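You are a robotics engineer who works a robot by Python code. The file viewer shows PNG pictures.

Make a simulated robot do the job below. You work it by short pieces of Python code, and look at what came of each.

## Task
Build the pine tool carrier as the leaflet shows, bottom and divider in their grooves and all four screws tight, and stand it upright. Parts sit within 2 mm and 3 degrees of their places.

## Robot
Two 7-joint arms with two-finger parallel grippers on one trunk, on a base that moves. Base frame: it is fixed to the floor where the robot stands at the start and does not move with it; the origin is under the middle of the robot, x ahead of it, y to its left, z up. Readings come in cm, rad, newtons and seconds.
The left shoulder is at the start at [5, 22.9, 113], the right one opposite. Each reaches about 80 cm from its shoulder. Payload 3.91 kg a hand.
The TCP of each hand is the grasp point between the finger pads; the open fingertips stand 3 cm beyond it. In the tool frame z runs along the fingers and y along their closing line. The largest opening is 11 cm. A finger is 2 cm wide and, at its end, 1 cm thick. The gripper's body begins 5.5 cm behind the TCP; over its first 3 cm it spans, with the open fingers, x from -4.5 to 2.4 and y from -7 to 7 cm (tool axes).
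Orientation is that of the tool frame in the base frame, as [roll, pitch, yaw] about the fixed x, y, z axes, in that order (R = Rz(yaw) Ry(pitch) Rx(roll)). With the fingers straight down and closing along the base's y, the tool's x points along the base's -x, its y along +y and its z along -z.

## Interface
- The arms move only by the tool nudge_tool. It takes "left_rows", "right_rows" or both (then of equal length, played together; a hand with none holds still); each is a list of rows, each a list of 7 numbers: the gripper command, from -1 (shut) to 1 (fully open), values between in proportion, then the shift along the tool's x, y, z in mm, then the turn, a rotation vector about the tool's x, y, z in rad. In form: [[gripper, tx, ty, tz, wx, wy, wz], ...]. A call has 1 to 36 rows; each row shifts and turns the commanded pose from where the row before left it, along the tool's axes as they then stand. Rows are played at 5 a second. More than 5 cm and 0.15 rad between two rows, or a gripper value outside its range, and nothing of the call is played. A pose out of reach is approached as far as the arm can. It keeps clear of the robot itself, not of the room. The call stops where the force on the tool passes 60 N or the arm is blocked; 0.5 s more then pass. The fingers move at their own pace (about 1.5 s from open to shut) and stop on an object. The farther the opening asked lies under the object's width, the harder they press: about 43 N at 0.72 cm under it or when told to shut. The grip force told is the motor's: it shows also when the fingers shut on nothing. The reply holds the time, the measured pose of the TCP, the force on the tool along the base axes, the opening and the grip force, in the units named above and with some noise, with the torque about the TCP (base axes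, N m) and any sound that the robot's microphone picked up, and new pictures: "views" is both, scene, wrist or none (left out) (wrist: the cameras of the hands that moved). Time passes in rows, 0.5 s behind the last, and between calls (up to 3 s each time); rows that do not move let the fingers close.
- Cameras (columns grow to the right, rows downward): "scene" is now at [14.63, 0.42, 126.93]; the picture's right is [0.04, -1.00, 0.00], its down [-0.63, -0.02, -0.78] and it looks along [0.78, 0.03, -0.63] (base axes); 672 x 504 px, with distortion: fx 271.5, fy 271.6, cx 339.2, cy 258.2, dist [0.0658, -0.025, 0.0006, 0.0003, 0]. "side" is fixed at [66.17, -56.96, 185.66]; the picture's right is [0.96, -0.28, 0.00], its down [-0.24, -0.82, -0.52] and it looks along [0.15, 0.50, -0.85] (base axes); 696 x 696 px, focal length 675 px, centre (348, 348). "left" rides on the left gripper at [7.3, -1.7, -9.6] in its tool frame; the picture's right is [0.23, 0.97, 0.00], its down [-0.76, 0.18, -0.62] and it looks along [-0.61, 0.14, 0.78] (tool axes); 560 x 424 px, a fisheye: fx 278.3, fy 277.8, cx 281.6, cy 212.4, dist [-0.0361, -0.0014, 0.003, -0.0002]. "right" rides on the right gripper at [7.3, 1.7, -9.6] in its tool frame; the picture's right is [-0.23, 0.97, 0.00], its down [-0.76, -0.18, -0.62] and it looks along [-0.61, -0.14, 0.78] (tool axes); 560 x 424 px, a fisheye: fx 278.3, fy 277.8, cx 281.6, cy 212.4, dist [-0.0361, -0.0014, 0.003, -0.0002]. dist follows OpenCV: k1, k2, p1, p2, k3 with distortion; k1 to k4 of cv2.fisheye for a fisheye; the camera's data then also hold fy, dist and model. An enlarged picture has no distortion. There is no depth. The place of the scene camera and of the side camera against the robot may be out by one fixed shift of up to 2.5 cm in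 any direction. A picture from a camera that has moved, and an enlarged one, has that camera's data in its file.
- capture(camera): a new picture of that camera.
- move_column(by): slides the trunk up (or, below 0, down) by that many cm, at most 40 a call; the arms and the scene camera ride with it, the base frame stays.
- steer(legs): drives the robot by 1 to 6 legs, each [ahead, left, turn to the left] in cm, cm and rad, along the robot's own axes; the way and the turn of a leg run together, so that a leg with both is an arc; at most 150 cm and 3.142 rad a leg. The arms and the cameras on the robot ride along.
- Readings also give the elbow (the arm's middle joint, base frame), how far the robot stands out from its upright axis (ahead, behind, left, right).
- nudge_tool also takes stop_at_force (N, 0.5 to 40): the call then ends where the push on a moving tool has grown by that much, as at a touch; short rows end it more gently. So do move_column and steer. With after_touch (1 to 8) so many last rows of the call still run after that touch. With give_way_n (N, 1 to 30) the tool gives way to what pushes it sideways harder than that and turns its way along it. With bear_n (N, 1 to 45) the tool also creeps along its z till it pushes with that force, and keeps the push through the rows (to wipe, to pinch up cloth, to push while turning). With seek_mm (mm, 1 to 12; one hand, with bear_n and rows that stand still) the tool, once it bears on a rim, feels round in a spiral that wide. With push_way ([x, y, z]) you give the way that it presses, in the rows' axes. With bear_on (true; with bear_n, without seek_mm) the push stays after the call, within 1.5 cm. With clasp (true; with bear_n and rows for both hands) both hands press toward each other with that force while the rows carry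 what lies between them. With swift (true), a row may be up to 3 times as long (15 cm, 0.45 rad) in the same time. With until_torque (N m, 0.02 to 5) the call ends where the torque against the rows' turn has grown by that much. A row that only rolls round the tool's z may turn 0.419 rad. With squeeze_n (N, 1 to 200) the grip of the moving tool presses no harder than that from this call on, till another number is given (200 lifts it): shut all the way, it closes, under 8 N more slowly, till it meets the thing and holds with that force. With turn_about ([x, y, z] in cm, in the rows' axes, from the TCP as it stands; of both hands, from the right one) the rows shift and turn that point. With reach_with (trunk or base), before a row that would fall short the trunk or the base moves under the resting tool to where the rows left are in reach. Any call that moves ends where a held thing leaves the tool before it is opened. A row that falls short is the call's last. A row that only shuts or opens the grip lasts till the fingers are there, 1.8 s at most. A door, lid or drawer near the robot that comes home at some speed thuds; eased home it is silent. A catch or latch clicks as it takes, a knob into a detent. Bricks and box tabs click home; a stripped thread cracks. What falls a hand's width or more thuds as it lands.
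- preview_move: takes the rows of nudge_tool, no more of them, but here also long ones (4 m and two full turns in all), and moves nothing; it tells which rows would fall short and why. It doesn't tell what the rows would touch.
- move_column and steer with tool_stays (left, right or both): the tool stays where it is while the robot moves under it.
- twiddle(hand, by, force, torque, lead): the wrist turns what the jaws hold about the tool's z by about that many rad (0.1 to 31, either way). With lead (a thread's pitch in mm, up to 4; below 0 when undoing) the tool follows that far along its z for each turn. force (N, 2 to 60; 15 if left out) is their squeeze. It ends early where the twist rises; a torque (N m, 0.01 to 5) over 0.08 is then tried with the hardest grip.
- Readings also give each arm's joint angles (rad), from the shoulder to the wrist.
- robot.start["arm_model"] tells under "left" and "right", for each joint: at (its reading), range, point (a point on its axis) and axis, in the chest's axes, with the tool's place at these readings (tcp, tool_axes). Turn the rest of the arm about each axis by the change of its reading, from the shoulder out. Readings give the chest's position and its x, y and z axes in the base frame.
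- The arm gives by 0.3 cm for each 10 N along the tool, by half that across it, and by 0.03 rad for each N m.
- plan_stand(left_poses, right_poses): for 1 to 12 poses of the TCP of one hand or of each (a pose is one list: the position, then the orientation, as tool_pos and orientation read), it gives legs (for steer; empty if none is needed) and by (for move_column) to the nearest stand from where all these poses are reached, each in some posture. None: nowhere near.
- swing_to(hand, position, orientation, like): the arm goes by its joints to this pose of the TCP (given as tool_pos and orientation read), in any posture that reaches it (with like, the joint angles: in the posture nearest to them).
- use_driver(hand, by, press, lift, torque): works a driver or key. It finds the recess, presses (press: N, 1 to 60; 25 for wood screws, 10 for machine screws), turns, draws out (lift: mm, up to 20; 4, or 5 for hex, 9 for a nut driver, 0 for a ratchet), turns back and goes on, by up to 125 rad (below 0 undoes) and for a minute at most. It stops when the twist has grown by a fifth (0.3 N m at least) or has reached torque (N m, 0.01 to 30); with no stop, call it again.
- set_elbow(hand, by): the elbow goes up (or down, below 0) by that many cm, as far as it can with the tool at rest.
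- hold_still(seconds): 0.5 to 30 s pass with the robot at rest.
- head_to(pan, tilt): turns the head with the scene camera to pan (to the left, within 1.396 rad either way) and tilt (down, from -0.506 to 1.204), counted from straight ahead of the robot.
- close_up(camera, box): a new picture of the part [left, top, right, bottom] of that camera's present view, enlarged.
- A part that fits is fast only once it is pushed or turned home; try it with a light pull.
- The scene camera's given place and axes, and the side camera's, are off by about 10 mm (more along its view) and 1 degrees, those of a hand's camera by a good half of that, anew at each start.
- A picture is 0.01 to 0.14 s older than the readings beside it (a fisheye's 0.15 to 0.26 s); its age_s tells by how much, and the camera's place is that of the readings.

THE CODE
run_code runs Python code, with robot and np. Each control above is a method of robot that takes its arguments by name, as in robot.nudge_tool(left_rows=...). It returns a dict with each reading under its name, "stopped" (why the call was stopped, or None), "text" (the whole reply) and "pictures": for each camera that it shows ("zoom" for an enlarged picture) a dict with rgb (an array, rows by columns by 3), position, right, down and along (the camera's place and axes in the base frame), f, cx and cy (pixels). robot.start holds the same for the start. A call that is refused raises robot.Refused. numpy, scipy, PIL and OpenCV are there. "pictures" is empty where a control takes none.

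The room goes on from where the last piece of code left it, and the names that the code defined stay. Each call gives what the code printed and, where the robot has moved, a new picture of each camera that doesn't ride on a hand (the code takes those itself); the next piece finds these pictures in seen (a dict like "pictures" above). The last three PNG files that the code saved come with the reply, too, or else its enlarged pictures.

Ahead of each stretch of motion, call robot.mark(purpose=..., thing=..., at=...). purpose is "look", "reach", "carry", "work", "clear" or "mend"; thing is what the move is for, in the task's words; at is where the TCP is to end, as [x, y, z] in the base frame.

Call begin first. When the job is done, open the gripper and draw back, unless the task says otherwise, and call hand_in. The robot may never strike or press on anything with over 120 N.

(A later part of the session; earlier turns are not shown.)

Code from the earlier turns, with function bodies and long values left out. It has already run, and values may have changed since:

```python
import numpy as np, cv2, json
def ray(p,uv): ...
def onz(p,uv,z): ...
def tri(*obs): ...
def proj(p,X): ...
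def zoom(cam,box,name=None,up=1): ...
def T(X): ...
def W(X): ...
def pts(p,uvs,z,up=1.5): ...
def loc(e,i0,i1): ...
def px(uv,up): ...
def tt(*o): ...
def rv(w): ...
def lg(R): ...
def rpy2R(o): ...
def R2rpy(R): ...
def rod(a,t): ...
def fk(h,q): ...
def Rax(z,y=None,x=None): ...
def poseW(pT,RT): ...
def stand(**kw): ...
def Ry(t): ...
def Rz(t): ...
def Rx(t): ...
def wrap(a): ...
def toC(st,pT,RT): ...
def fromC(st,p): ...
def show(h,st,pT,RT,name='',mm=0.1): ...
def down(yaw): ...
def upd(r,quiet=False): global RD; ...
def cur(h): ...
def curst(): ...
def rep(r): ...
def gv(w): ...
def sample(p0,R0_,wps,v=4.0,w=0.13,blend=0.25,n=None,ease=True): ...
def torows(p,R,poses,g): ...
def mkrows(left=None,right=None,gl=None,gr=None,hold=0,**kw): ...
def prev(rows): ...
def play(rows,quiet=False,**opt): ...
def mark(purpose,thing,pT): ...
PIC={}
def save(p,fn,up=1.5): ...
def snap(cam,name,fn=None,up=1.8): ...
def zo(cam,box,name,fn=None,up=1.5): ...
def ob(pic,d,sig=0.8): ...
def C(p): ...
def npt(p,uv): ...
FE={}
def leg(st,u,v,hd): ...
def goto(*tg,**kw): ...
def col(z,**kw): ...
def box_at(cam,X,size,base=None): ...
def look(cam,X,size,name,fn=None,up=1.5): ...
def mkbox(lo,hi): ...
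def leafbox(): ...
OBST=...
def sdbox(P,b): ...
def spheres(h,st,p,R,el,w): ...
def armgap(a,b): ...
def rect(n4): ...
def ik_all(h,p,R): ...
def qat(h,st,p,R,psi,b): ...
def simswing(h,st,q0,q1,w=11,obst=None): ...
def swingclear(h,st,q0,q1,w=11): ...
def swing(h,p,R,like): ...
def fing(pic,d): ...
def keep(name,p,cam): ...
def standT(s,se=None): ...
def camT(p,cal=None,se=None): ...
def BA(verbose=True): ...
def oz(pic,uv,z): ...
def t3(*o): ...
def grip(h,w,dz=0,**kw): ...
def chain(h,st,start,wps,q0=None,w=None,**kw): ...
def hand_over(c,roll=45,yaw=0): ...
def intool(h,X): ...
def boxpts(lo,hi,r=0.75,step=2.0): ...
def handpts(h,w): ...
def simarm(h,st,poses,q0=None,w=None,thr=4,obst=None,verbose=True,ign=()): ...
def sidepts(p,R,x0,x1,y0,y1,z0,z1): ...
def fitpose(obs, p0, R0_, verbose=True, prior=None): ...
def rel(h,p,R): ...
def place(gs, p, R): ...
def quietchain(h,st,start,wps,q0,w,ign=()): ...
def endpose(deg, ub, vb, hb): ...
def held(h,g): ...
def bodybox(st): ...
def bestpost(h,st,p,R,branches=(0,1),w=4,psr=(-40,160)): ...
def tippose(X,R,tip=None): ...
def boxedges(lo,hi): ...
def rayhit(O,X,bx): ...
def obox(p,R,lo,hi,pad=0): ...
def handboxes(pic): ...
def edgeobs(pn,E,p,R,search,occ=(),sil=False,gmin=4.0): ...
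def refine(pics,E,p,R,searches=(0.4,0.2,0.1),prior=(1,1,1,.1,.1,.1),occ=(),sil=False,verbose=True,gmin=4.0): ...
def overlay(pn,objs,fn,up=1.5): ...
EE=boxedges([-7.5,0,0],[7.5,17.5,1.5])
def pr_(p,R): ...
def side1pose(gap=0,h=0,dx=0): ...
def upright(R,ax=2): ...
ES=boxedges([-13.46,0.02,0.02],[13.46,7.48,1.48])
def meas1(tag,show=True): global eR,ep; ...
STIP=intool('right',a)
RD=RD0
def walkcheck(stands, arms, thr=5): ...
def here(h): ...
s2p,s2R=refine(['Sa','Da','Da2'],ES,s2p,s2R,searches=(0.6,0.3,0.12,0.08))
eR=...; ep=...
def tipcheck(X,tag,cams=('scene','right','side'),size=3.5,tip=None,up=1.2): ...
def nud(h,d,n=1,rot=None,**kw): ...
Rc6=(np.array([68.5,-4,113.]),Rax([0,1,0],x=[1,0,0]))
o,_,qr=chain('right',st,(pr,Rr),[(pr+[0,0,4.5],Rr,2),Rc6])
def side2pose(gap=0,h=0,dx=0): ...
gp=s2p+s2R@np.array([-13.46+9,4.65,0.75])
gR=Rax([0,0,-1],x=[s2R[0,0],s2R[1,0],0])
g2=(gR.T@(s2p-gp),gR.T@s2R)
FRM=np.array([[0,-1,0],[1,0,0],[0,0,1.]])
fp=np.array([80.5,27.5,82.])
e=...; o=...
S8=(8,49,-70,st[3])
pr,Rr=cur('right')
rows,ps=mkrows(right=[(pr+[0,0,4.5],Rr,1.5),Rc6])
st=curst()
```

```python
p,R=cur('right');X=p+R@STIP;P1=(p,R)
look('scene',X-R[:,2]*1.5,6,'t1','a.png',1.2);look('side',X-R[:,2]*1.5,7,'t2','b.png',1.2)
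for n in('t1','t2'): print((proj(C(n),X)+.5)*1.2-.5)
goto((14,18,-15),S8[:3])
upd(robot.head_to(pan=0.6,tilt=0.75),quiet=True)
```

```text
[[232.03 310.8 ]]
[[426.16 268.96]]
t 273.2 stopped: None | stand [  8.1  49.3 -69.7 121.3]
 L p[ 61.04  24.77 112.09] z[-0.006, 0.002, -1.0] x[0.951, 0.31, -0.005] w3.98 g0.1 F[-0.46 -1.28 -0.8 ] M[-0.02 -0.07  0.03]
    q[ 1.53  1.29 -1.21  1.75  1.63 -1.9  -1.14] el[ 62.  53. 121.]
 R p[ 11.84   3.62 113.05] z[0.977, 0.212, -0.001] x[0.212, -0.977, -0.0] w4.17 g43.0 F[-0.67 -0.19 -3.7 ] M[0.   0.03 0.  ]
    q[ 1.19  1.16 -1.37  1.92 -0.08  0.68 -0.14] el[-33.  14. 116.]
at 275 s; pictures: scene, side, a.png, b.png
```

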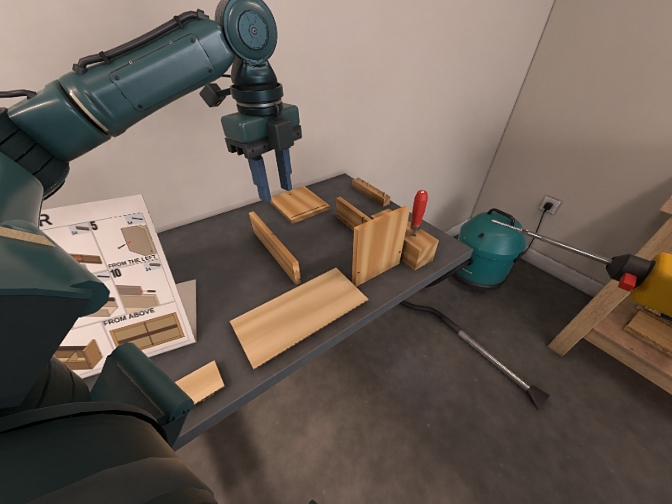

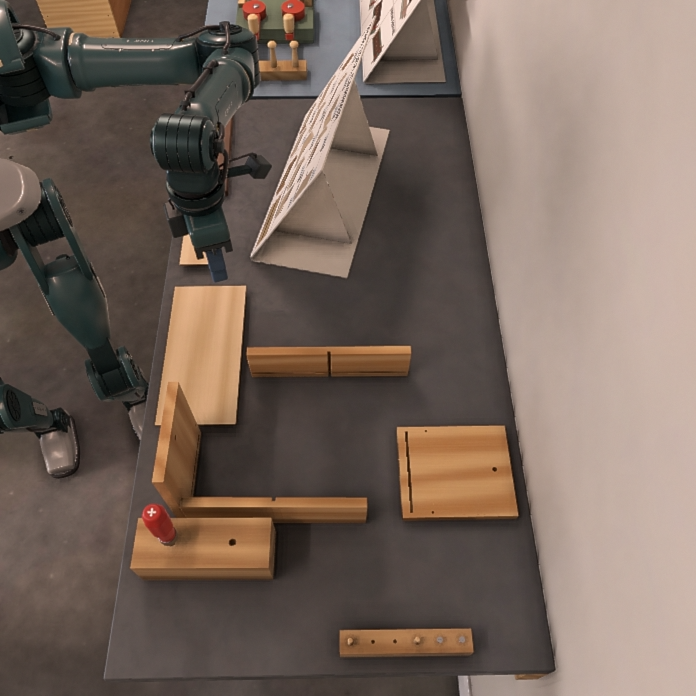

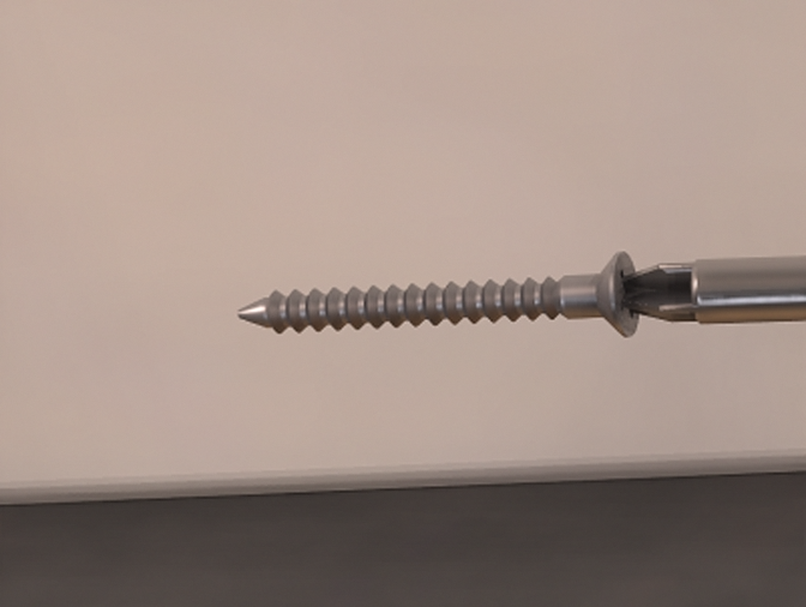

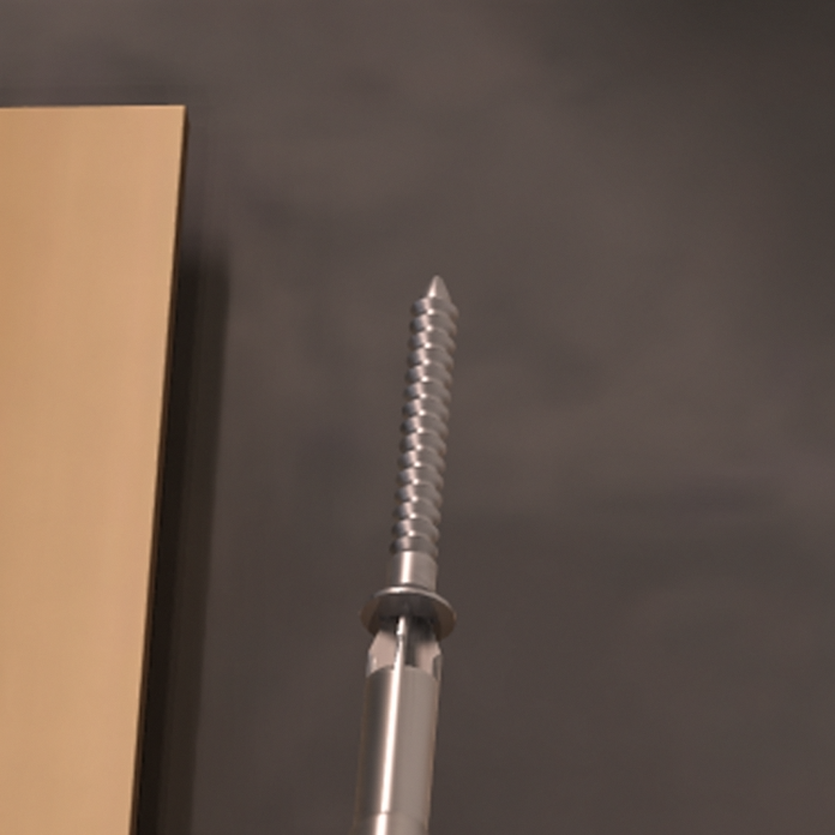

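```python
X,r_=t3(('t1',(238,316)),('t2',(438,277)));print((X-P1[0])@P1[1],r_)
STIP=np.array([0.0,0.04,20.46])
SP=sidepts(s2p,s2R,-13.5,13.5,0,7.5,0,1.5);look('scene',SP,4,'Sa');look('side',SP,4,'Da')
s2p,s2R=refine(['Sa','Da'],ES,s2p,s2R,searches=(0.3,0.12,0.08));pr_(s2p,s2R)
gp=s2p+s2R@np.array([-13.46+9,4.65,0.75]);gp[2]=86.6;gR=Rax([0,0,-1],x=[s2R[0,0],s2R[1,0],0])
H=ep+eR@np.array([6.75,4.6,0]);Rd=Rax([eR[0,2],eR[1,2],0],x=[-eR[0,0],-eR[1,0],0]);tp,_=tippose(H-eR[:,2]*3,Rd,STIP)
rows,ps=mkrows(left=[(gp+[0,0,9],gR),(gp,gR,2)],right=[(tp+[-6,0,3],Rd),(tp,Rd,2)],gl=5)
a=simarm('left',curst(),ps['left'],w=5);b=simarm('right',curst(),ps['right']);print(armgap(a,b));prev(rows)
mark('reach','second side',gp)
play(rows,stop_at_force=None) if False else play(rows)
```

```text
[ 0.03  0.17 20.48] [0.0, 0.0]
edge fit n {'Sa': 167, 'Da': 174} med|e| mm 0.08 shift [ 0.03 -0.01  0.03] rot [0.09 0.01 0.01]
[76.61 23.49 81.91] [[1.0, -0.0013, 0.0048], [0.0048, -0.005, -1.0], [0.0013, 1.0, -0.005]]
left n 13 end q [ 1.15  1.13 -1.48  1.18  1.52 -1.24 -1.87] el [ 62.  49. 115.] psi 84 min margin 0.13 maxstep 0.13 {('staged', 'finger'): (1.7, 8), ('table', 'finger'): (1.7, 12), ('staged', 'body'): (2.7, 12)}
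right n 13 end q [ 0.59  0.42 -1.34  1.42  0.22  0.36 -1.11] el [-16.  17.  97.] psi 72 min margin 0.58 maxstep 0.14 {('bottom', 'held'): (3.0, 12), ('end1', 'held'): (3.1, 12)}
(18.8, 'body', 'held')
preview: every row is in reach
t 278.2 stopped: None | stand [  8.1  49.2 -69.7 121.2]
 L p[72.3  22.77 86.59] z[0.001, 0.004, -1.0] x[1.0, 0.002, 0.001] w4.97 g0.1 F[-0.46  1.22  0.7 ] M[0.03 0.01 0.02]
    q[ 1.11  1.12 -1.4   1.17  1.48 -1.27 -1.88] el[ 61.  49. 115.]
 R p[30.46 10.95 86.52] z[1.0, -0.007, -0.001] x[-0.007, -1.0, 0.001] w4.17 g42.6 F[ 0.36  0.21 -3.3 ] M[-0.02  0.09  0.01]
    q[ 0.51  0.4  -1.21  1.43 -0.11  0.35 -0.86] el[-16.  19.  96.]
  > left joints allow a turn about the tool's z of: [1.047, -4.887]
  > right joints allow a turn about the tool's z of: [4.712, -2.793]
at 278 s; pictures: scene, side, 358_zoom.png, 360_zoom.png
```

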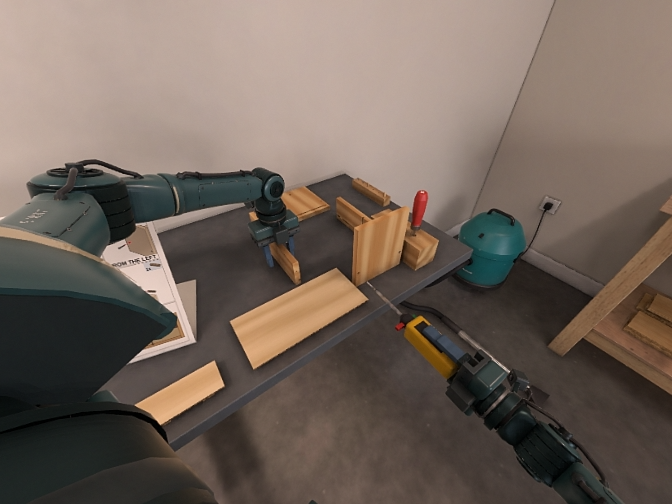

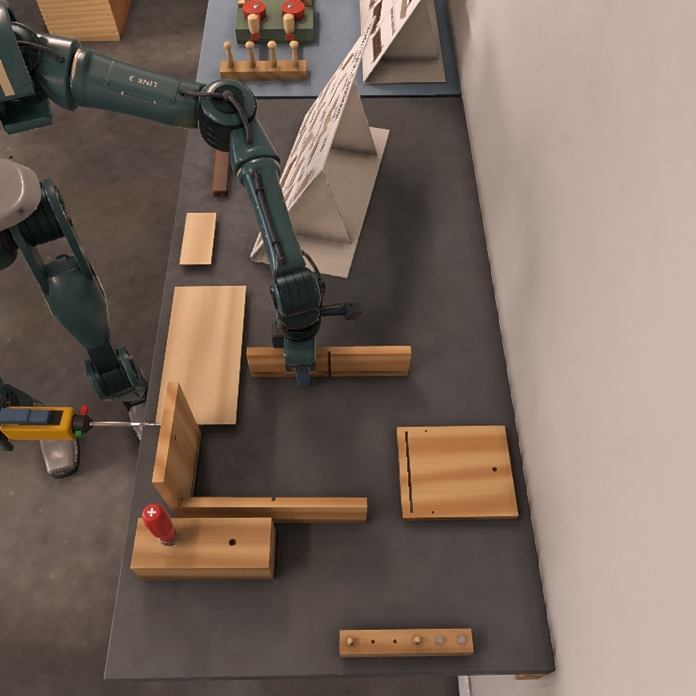

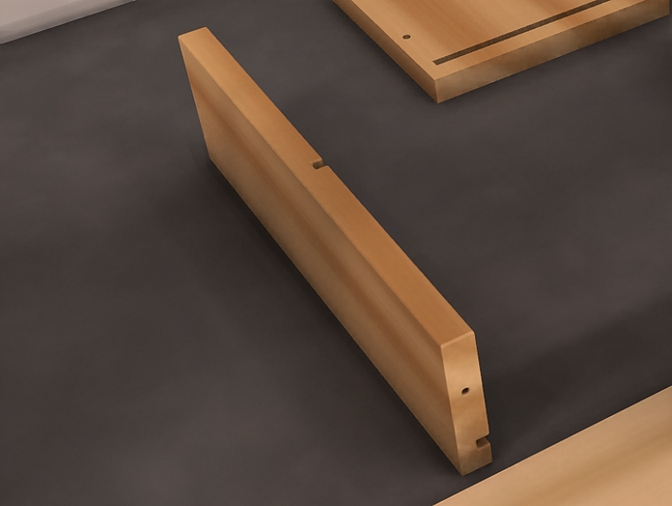

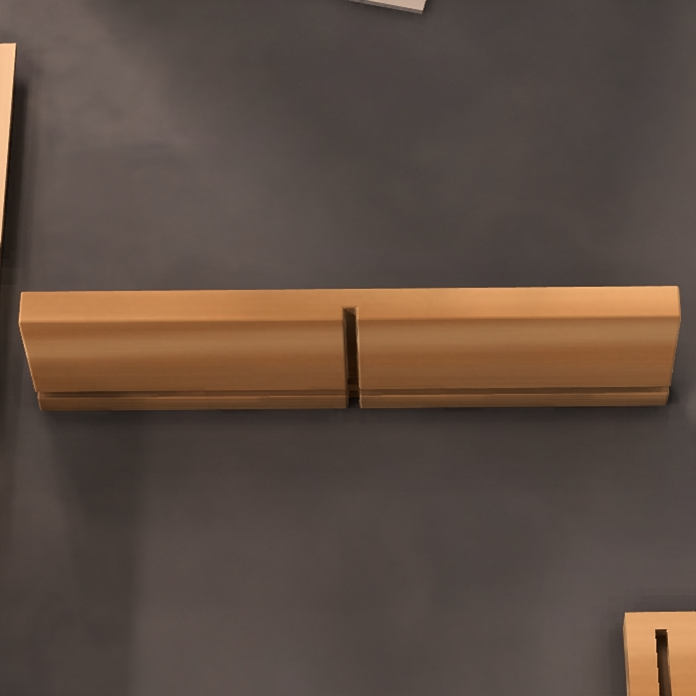

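```python
grip('left',0)
pl,Rl=cur('left');g2=rel('left',s2p,s2R);g2=(np.array([g2[0][0],-0.75,g2[0][2]]),np.array([[1,0,0],[0,0,1.],[0,-1,0]]));print(g2)
def side2pose(gap=0,h=0,dx=0): return ep+eR@np.array([7.5+dx,h,14.96+gap]),eR@np.array([[0,0,-1.],[0,1,0],[1,0,0]])
pp,pR=place(g2,*side2pose(gap=0.5,h=0.3))
if RD['left_width']>1.2:
    mark('carry','second side',pp)
    rows,ps=mkrows(left=[(pl+[0,-0.5,2.8],Rl,2),(pp+[1.5,0,2.6],pR,3),(pp,pR,1.5)],hold=1)
    simarm('left',curst(),ps['left'],ign=[('staged','finger'),('staged','body')]);play(rows)
```

```text
t 279.2 stopped: None | stand [  8.1  49.2 -69.7 121.2]
 L p[72.32 22.72 86.55] z[0.001, 0.004, -1.0] x[1.0, 0.002, 0.001] w1.49 g43.1 F[ 0.33 -0.42  0.2 ] M[ 0.03 -0.    0.  ]
    q[ 1.11  1.12 -1.4   1.16  1.48 -1.27 -1.88] el[ 61.  49. 115.]
 R p[30.46 10.95 86.52] z[1.0, -0.007, -0.001] x[-0.007, -1.0, -0.001] w4.17 g42.3 F[-0.26  0.55 -2.5 ] M[-0.02  0.08 -0.02]
    q[ 0.51  0.4  -1.21  1.43 -0.11  0.35 -0.86] el[-16.  19.  96.]
  > left joints allow a turn about the tool's z of: [1.047, -4.887]
(array([ 4.29, -0.75,  4.65]), array([[ 1.,  0.,  0.],
       [ 0.,  0.,  1.],
       [ 0., -1.,  0.]]))
left n 12 end q [ 1.2   0.78 -1.41  0.97  1.41 -1.34 -1.75] el [ 58.  39. 113.] psi 80 min margin 0.63 maxstep 0.08 {('table', 'finger'): (2.0, 0), ('bottom', 'finger'): (2.9, 10)}
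t 281.7 stopped: None | stand [  8.2  49.2 -69.7 121.2]
 L p[65.27 10.67 87.05] z[0.004, 0.001, -1.0] x[1.0, -0.005, 0.004] w1.49 g43.1 F[ 0.11 -0.38 -1.6 ] M[0.02 0.07 0.  ]
    q[ 1.19  0.77 -1.37  0.95  1.38 -1.36 -1.76] el[ 58.  39. 113.]
 R p[30.47 10.94 86.51] z[1.0, -0.007, -0.001] x[-0.007, -1.0, -0.001] w4.17 g43.3 F[ 1.33 -0.66 -3.4 ] M[-0.01  0.05  0.03]
    q[ 0.51  0.4  -1.21  1.43 -0.11  0.35 -0.86] el[-16.  19.  96.]
  > left joints allow a turn about the tool's z of: [1.222, -4.712]
at 282 s; pictures: scene, side
```

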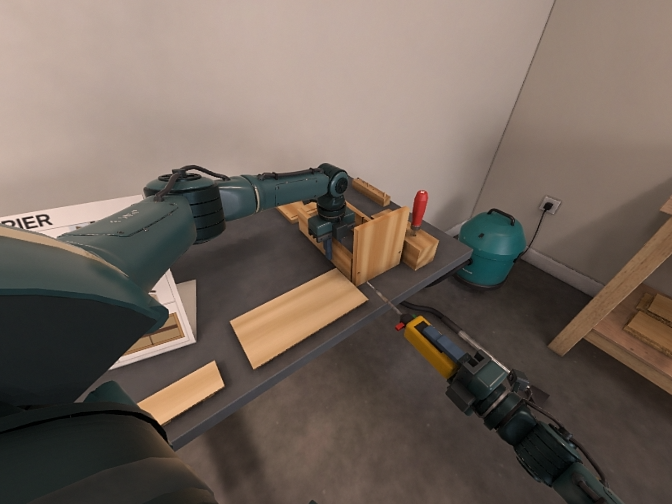

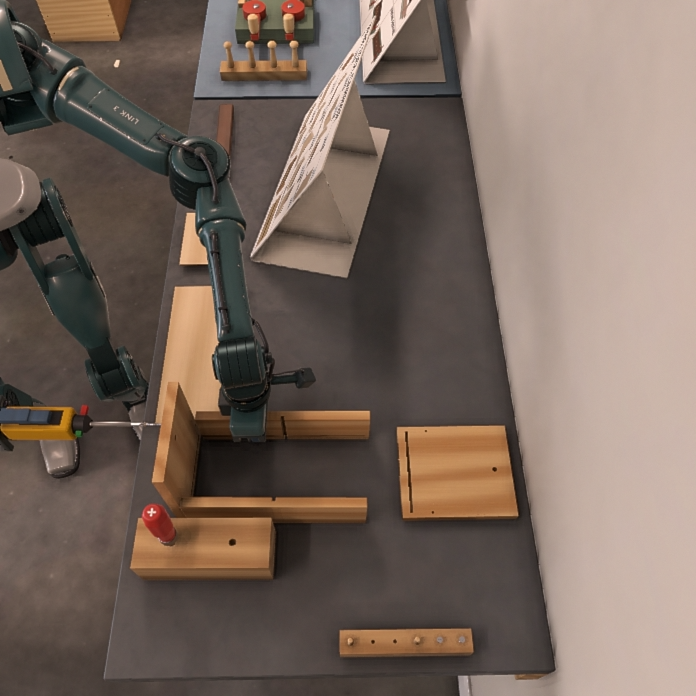

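```python
def meas2(tag,show=True):
    global ep,eR
    sp,sR=held('left',g2)
    SP=np.vstack([sidepts(sp,sR,-13.5,13.5,0,7.5,0,1.5),sidepts(ep,eR,-7.5,7.5,0,17.5,0,1.5)])
    look('scene',SP,4,'S'+tag);look('side',SP,4,'D'+tag)
    J=ep+eR@np.array([6.75,5,1.5]);look('side',J+[2,0,2],16,'D'+tag+'b');look('scene',J,12,'S'+tag+'b');ps=['S'+tag,'D'+tag,'D'+tag+'b','S'+tag+'b']
    s1=obox(*side1pose(),[-13.5,0,0],[13.5,7.5,1.5])
    ep,eR=refine(ps,EE,ep,eR,occ=[OBST['block'],OBST['red'],OBST['bottom'],s1,obox(sp,sR,[-13.5,0,0],[13.5,7.5,1.5])],searches=(0.25,0.12,0.08))
    sp,sR=refine(ps,ES,sp,sR,occ=[OBST['bottom'],obox(ep,eR,[-7.5,0,0],[7.5,17.5,1.5])],searches=(0.25,0.12,0.08),prior=(.3,.3,.3,.01,.01,.01))
    pr_(ep,eR);pr_(eR.T@(sp-ep),eR.T@sR);print('pilot in end frame',eR.T@(sp+sR@np.array([-13.46,4.6,.75])-ep),'far end',eR.T@(sp+sR@np.array([13.46,4.6,.75])-ep))
    if show:
        overlay(ps[0],[(EE,ep,eR),(ES,sp,sR)],'z1.png',1.6);save(PIC[ps[3]],'z2.png',1.5);save(PIC[ps[2]],'z3.png',1.5)
    return sp,sR
sp,sR=meas2('m1')
```

```text
edge fit n {'Sm1': 173, 'Dm1': 123, 'Dm1b': 134, 'Sm1b': 109} med|e| mm 0.05 shift [ 0.02 -0.    0.02] rot [-0.01 -0.01  0.07]
edge fit n {'Sm1': 78, 'Dm1': 84, 'Dm1b': 39, 'Sm1b': 53} med|e| mm 0.12 shift [0.01 0.08 0.05] rot [ 0.16 -0.03 -0.05]
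[53.91  4.02 81.99] [[0.0084, -0.0016, 1.0], [1.0, 0.0003, -0.0084], [-0.0003, 1.0, 0.0016]]
[ 7.6   0.46 15.62] [[0.0028, -0.0037, -1.0], [0.0029, 1.0, -0.0037], [1.0, -0.0029, 0.0028]]
pilot in end frame [6.79 5.02 2.15] far end [ 6.87  5.09 29.07]
at 282 s; pictures: z1.png, z2.png, z3.png
```

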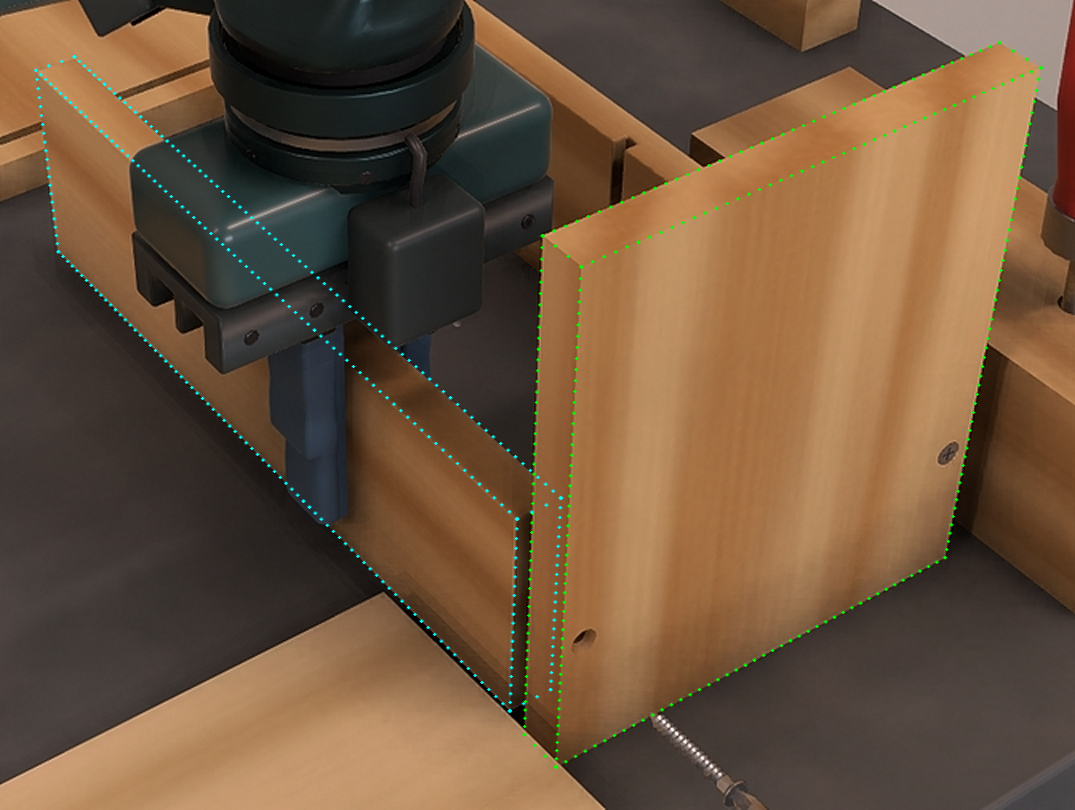

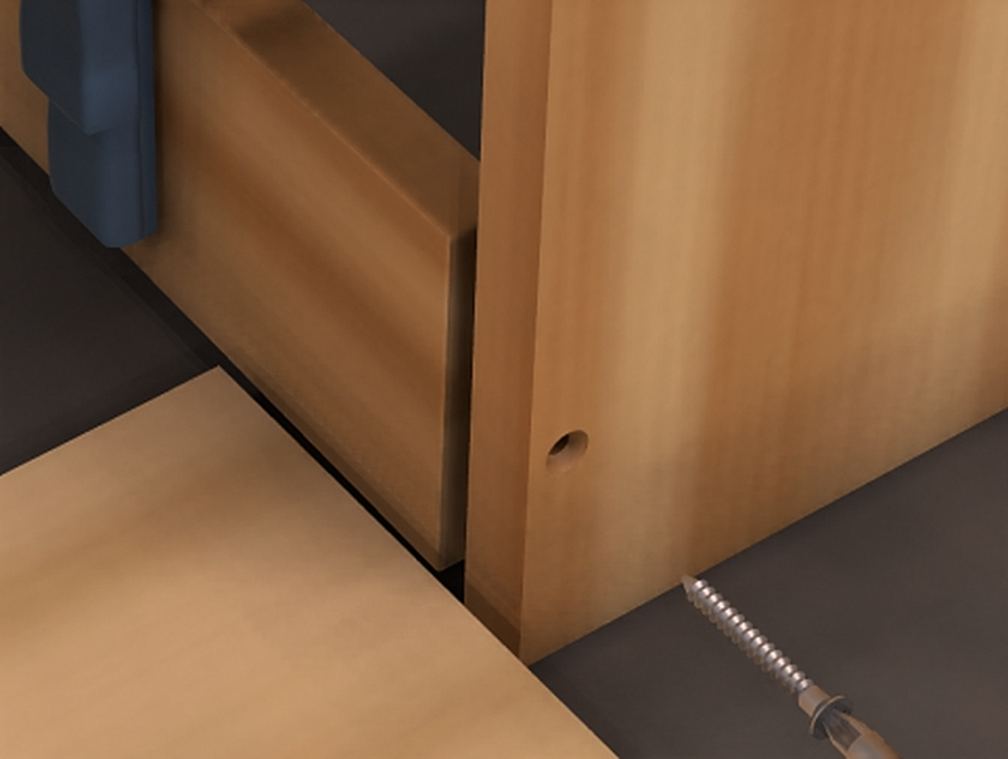

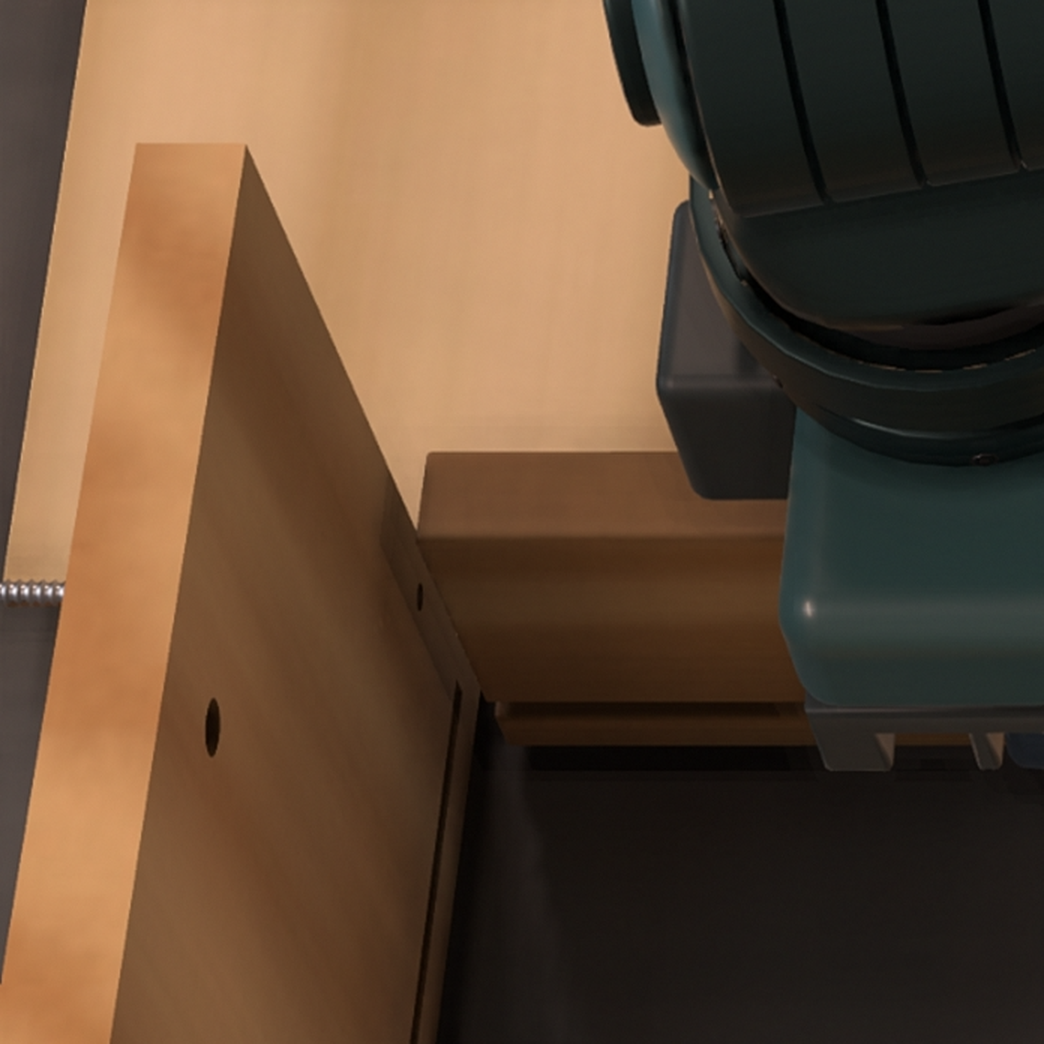

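```python
g2=rel('left',sp,sR)
nud('left',eR@np.array([-0.06,-0.36,-0.63]),n=3,rot=[0,0,-0.0025])
```

```text
t 282.9 stopped: None | stand [  8.2  49.4 -69.7 121. ]
 L p[64.47 10.6  86.53] z[0.004, -0.001, -1.0] x[1.0, -0.005, 0.004] w1.49 g42.9 F[ 0.19  0.06 -2.  ] M[-0.02  0.02  0.03]
    q[ 1.2   0.77 -1.42  0.98  1.41 -1.34 -1.73] el[ 58.  39. 113.]
 R p[30.48 10.95 86.48] z[1.0, -0.007, -0.001] x[-0.007, -1.0, -0.001] w4.17 g42.7 F[-0.81  0.29 -3.2 ] M[0.01 0.04 0.  ]
    q[ 0.51  0.4  -1.21  1.44 -0.11  0.34 -0.85] el[-16.  19.  96.]
  > left joints allow a turn about the tool's z of: [1.222, -4.712]
at 283 s; pictures: scene, side
```

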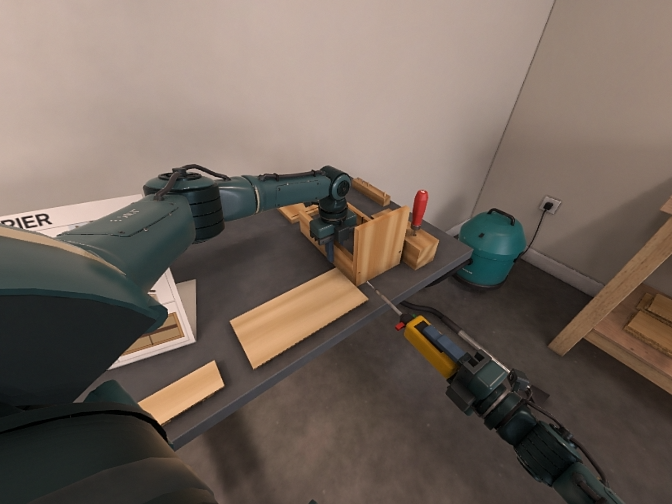

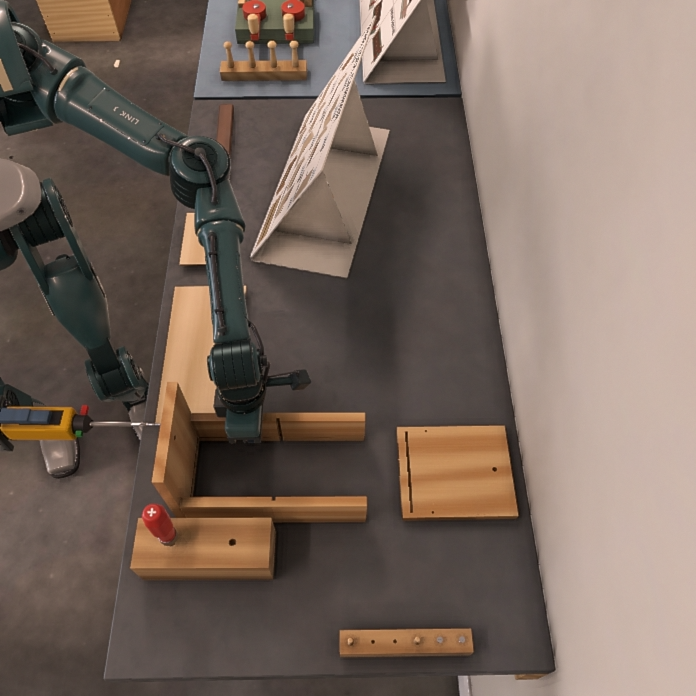

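```python
sp,sR=meas2('m2')
```

```text
edge fit n {'Sm2': 172, 'Dm2': 119, 'Dm2b': 125, 'Sm2b': 108} med|e| mm 0.09 shift [-0.08 -0.02 -0.05] rot [0.   0.   0.46]
edge fit n {'Sm2': 74, 'Dm2': 84, 'Dm2b': 27, 'Sm2b': 50} med|e| mm 0.15 shift [0.07 0.04 0.01] rot [ 0.06  0.11 -0.02]
[53.83  4.   81.94] [[0.0003, -0.0016, 1.0], [1.0, 0.0003, -0.0003], [-0.0003, 1.0, 0.0016]]
[ 7.46 -0.   15.03] [[-0.0055, -0.0036, -1.0], [0.001, 1.0, -0.0036], [1.0, -0.001, -0.0055]]
pilot in end frame [6.77 4.58 1.56] far end [ 6.62  4.61 28.48]
at 283 s; pictures: z1.png, z2.png, z3.png
```

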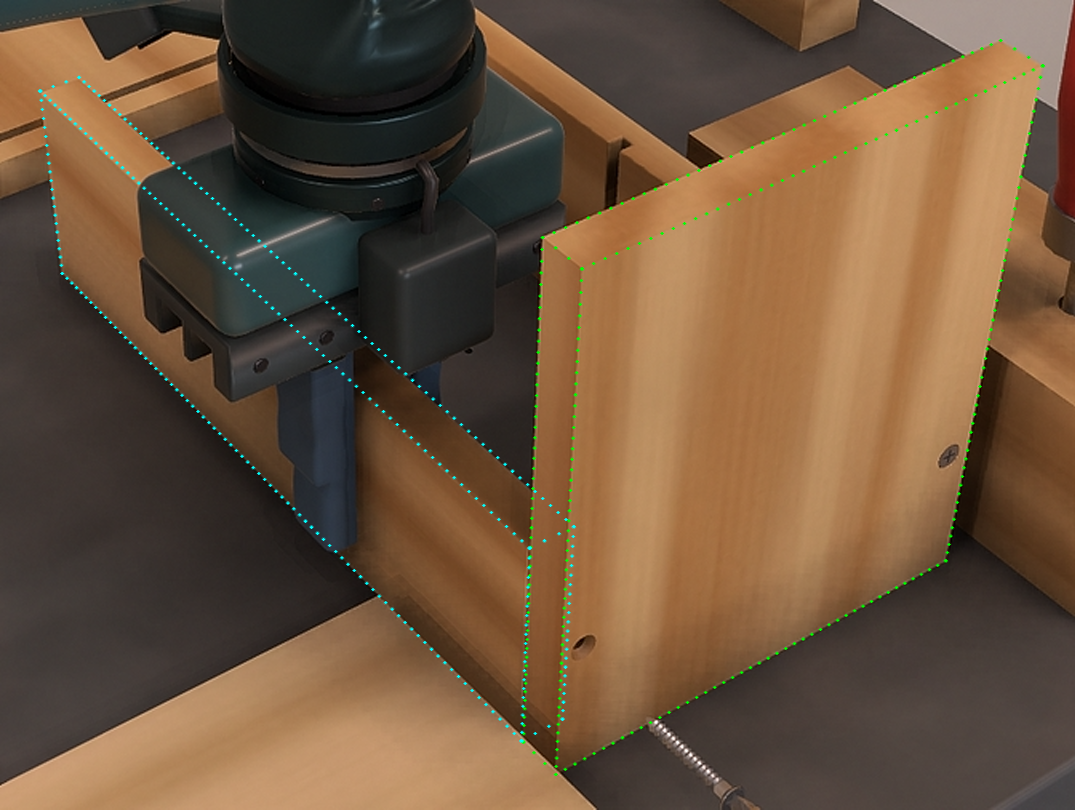

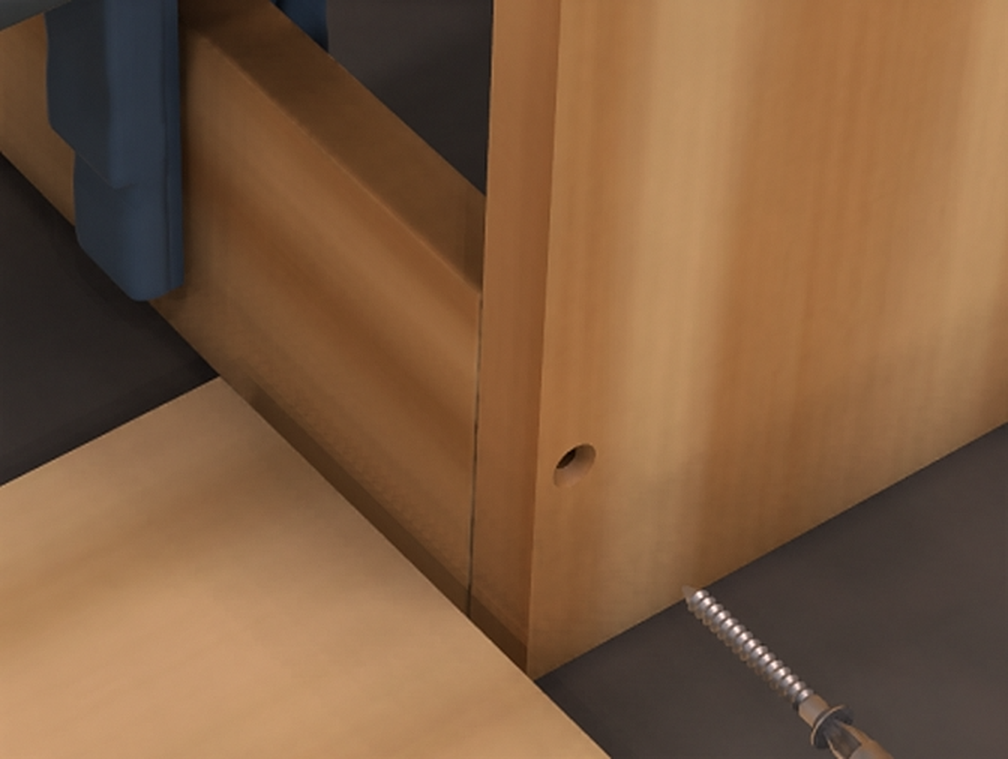

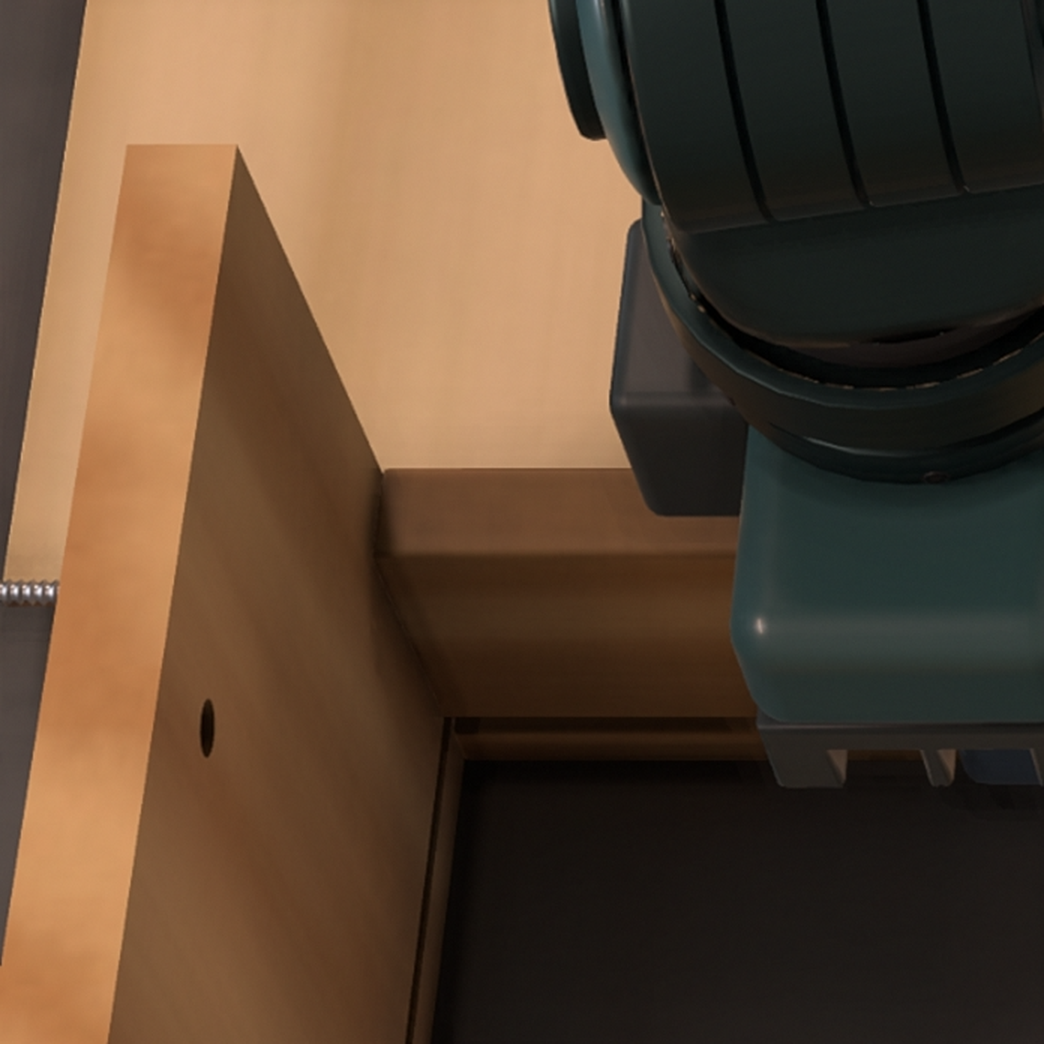

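```python
g2=rel('left',sp,sR)
p,R=cur('left');t=R.T@np.array([0,0.04,0])*10;w=R.T@np.array([0,0,0.005])
mark('work','second side',p)
upd(robot.nudge_tool(left_rows=[[-1,*map(float,t),*map(float,w)]]+[[-1,0,0,0,0,0,0]]*5,bear_n=25,bear_on=True))
H=ep+eR@np.array([6.75,4.6,0]);Rd=Rax([eR[0,2],eR[1,2],0],x=[-eR[0,0],-eR[1,0],0]);tp,_=tippose(H-eR[:,2]*0.5,Rd,STIP)
mark('carry','screw',tp)
rows,ps=mkrows(right=[(tp,Rd,1.0)]);play(rows)
```

```text
t 284.2 stopped: None | stand [  8.1  49.4 -69.7 121.1]
 L p[64.49 10.6  86.49] z[0.002, -0.007, -1.0] x[1.0, -0.005, 0.002] w1.49 g42.6 F[-0.24  3.36 24.7 ] M[ 0.27  0.12 -0.11]
    q[ 1.2   0.76 -1.41  0.96  1.41 -1.33 -1.74] el[ 58.  39. 113.]
 R p[30.27 10.98 86.71] z[1.0, -0.007, 0.001] x[-0.007, -1.0, 0.001] w4.17 g42.6 F[-0.41 -0.74 -2.6 ] M[ 0.01  0.06 -0.03]
    q[ 0.51  0.4  -1.21  1.44 -0.11  0.34 -0.85] el[-16.  19.  96.]
  > left joints allow a turn about the tool's z of: [1.222, -4.712]
t 286.1 stopped: None | stand [  8.1  49.4 -69.7 121. ]
 L p[64.49 10.6  86.49] z[0.002, -0.007, -1.0] x[1.0, -0.005, 0.002] w1.49 g42.8 F[ 0.48  3.37 23.2 ] M[ 0.27  0.06 -0.04]
    q[ 1.2   0.76 -1.41  0.96  1.41 -1.33 -1.74] el[ 58.  39. 113.]
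 R p[33.19 10.91 86.43] z[1.0, -0.006, 0.001] x[-0.006, -1.0, 0.001] w4.17 g42.7 F[-0.4  -0.43 -3.  ] M[-0.02  0.07  0.01]
    q[ 0.54  0.32 -1.22  1.34 -0.11  0.35 -0.85] el[-13.  19.  96.]
  > right joints allow a turn about the tool's z of: [4.712, -2.793]
at 286 s; pictures: scene, side
```

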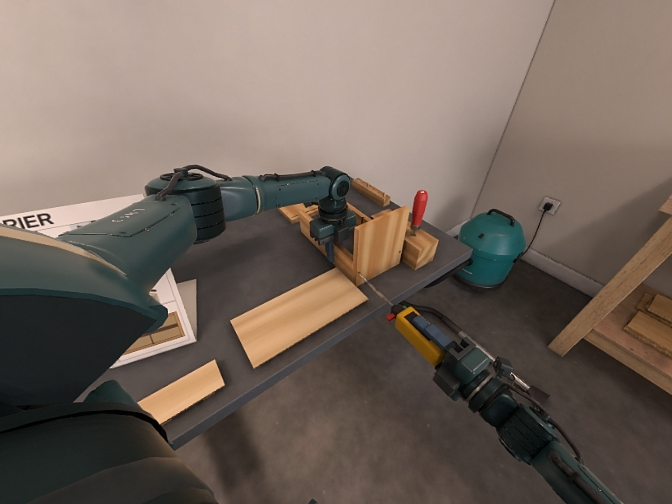

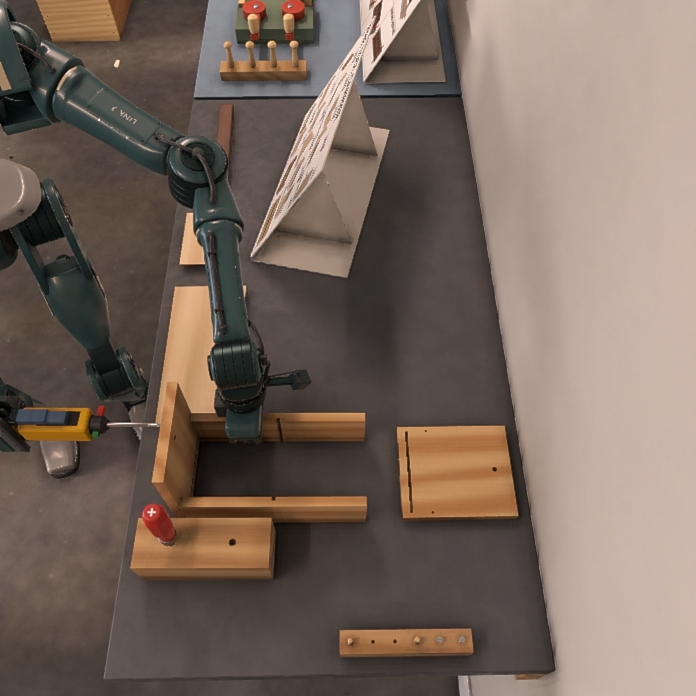

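```python
sp,sR=meas2('m3',show=False)
H=ep+eR@np.array([6.75,4.6,0]);tipcheck(H,'u',tip=STIP)
```

```text
edge fit n {'Sm3': 172, 'Dm3': 118, 'Dm3b': 125, 'Sm3b': 105} med|e| mm 0.06 shift [0.02 0.   0.07] rot [-0.    0.01 -0.02]
edge fit n {'Sm3': 73, 'Dm3': 85, 'Dm3b': 25, 'Sm3b': 46} med|e| mm 0.13 shift [ 0.06 -0.04  0.07] rot [ 0.09 -0.1  -0.03]
[53.84  4.   82.  ] [[0.0008, -0.0014, 1.0], [1.0, 0.0003, -0.0008], [-0.0003, 1.0, 0.0014]]
[ 7.39 -0.05 15.08] [[-0.0056, 0.0008, -1.0], [0.0008, 1.0, 0.0008], [1.0, -0.0008, -0.0056]]
pilot in end frame [6.72 4.54 1.61] far end [ 6.57  4.56 28.53]
scene tip,target [[407.0, 313.0], [401.0, 293.0]]
right tip,target [[344.0, 346.0], [326.0, 342.0]]
side tip,target [[407.0, 417.0], [425.0, 412.0]]
at 286 s; pictures: a.png, b.png, c.png
```

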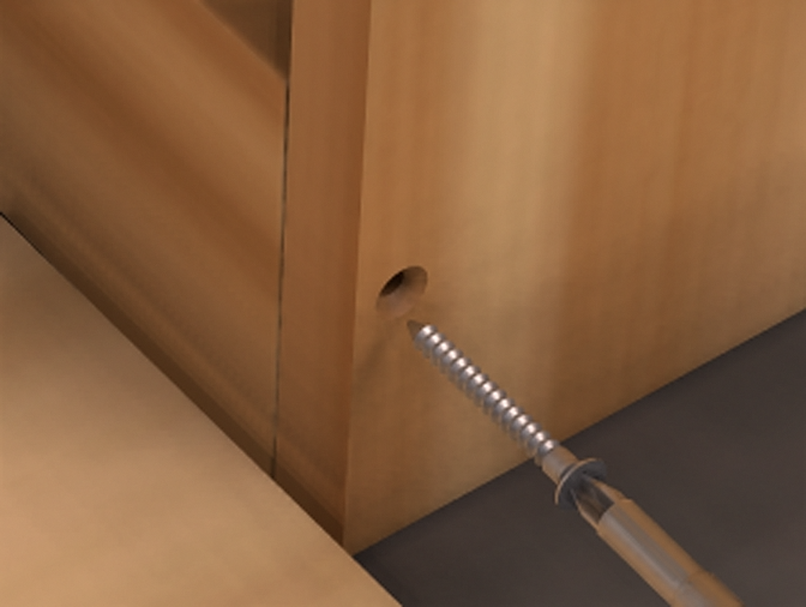

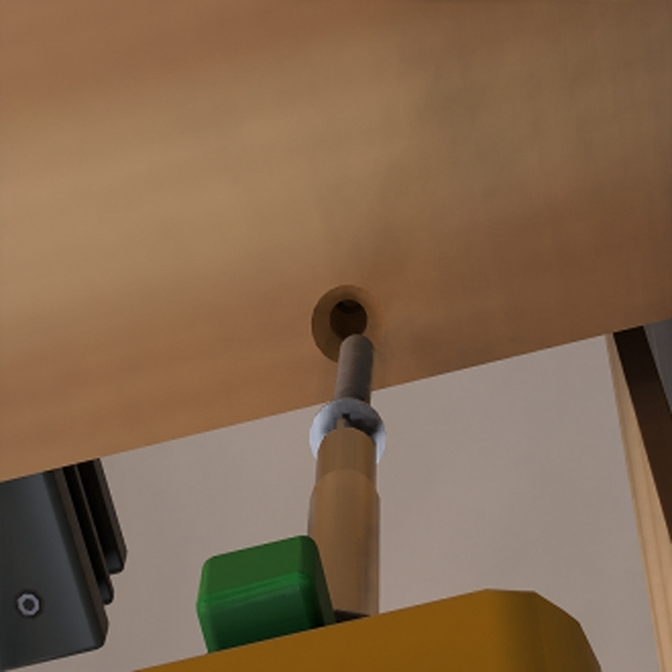

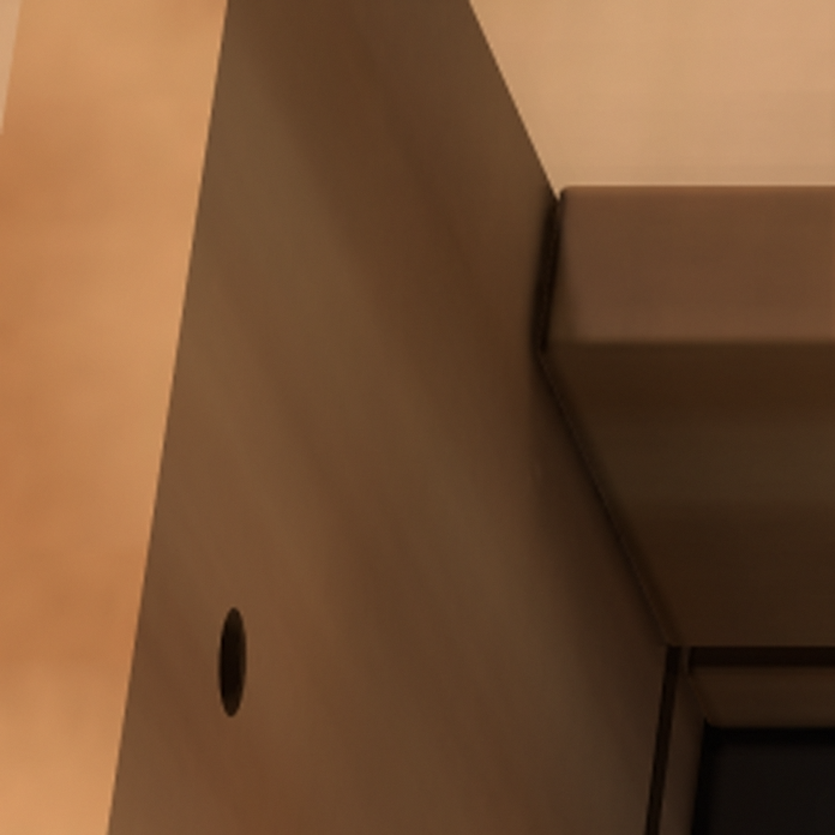

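```python
Xs,r1=t3(('uscene',(402,292)),('uright',(342,323)));Xt,r2=t3(('uscene',(408,321)),('uright',(358,340)))
print(Xs,r1,Xt,r2,Xs-Xt,intool('right',Xt))
```

```text
[53.99 10.62 86.4 ] [0.01, 0.01] [53.66 10.76 86.24] [0.01, 0.01] [ 0.33 -0.15  0.16] [ 0.03  0.21 20.46]
at 286 s; pictures: none, as the robot has not moved
```

```python
nud('right',[0,-0.13,0.17])
mark('work','screw',cur('right')[0]+[3.6,0,0])
r=upd(robot.use_driver(hand='right',by=125,press=25,lift=15))
```

```text
t 286.6 stopped: None | stand [  8.1  49.4 -69.7 121. ]
 L p[64.49 10.6  86.49] z[0.002, -0.007, -1.0] x[1.0, -0.005, 0.002] w1.49 g42.9 F[-0.75  3.32 24.1 ] M[ 0.25  0.08 -0.09]
    q[ 1.2   0.76 -1.41  0.96  1.41 -1.33 -1.74] el[ 58.  39. 113.]
 R p[32.97 10.58 86.5 ] z[1.0, -0.006, -0.001] x[-0.006, -1.0, 0.001] w4.17 g43.0 F[ 0.14 -0.48 -3.7 ] M[0.01 0.04 0.03]
    q[ 0.55  0.32 -1.22  1.35 -0.11  0.35 -0.85] el[-13.  19.  96.]
  > right joints allow a turn about the tool's z of: [4.712, -2.793]
t 315.6 stopped: the driver has come to a stand: the screw is home, or wants a harder push | stand [  8.   49.4 -69.7 121. ]
 L p[65.18 10.45 86.47] z[0.005, -0.005, -1.0] x[1.0, 0.001, 0.005] w1.49 g43.1 F[11.15 -0.42 24.3 ] M[ 0.4   0.16 -0.02]
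    q[ 1.2   0.76 -1.41  0.94  1.41 -1.33 -1.75] el[ 58.  39. 113.]
 R p[37.37 10.66 86.67] z[1.0, -0.006, -0.006] x[-0.006, -0.999, 0.037] w4.17 g42.7 F[ 0.58 -0.56 -2.9 ] M[-0.01 -0.08  0.05]
    q[ 0.58  0.19 -1.22  1.21 -0.17  0.34 -0.84] el[-9. 19. 96.]
  > turned: 0.0
  > stopped: the driver has come to a stand: the screw is home, or wants a harder push
at 316 s; pictures: scene, side
```

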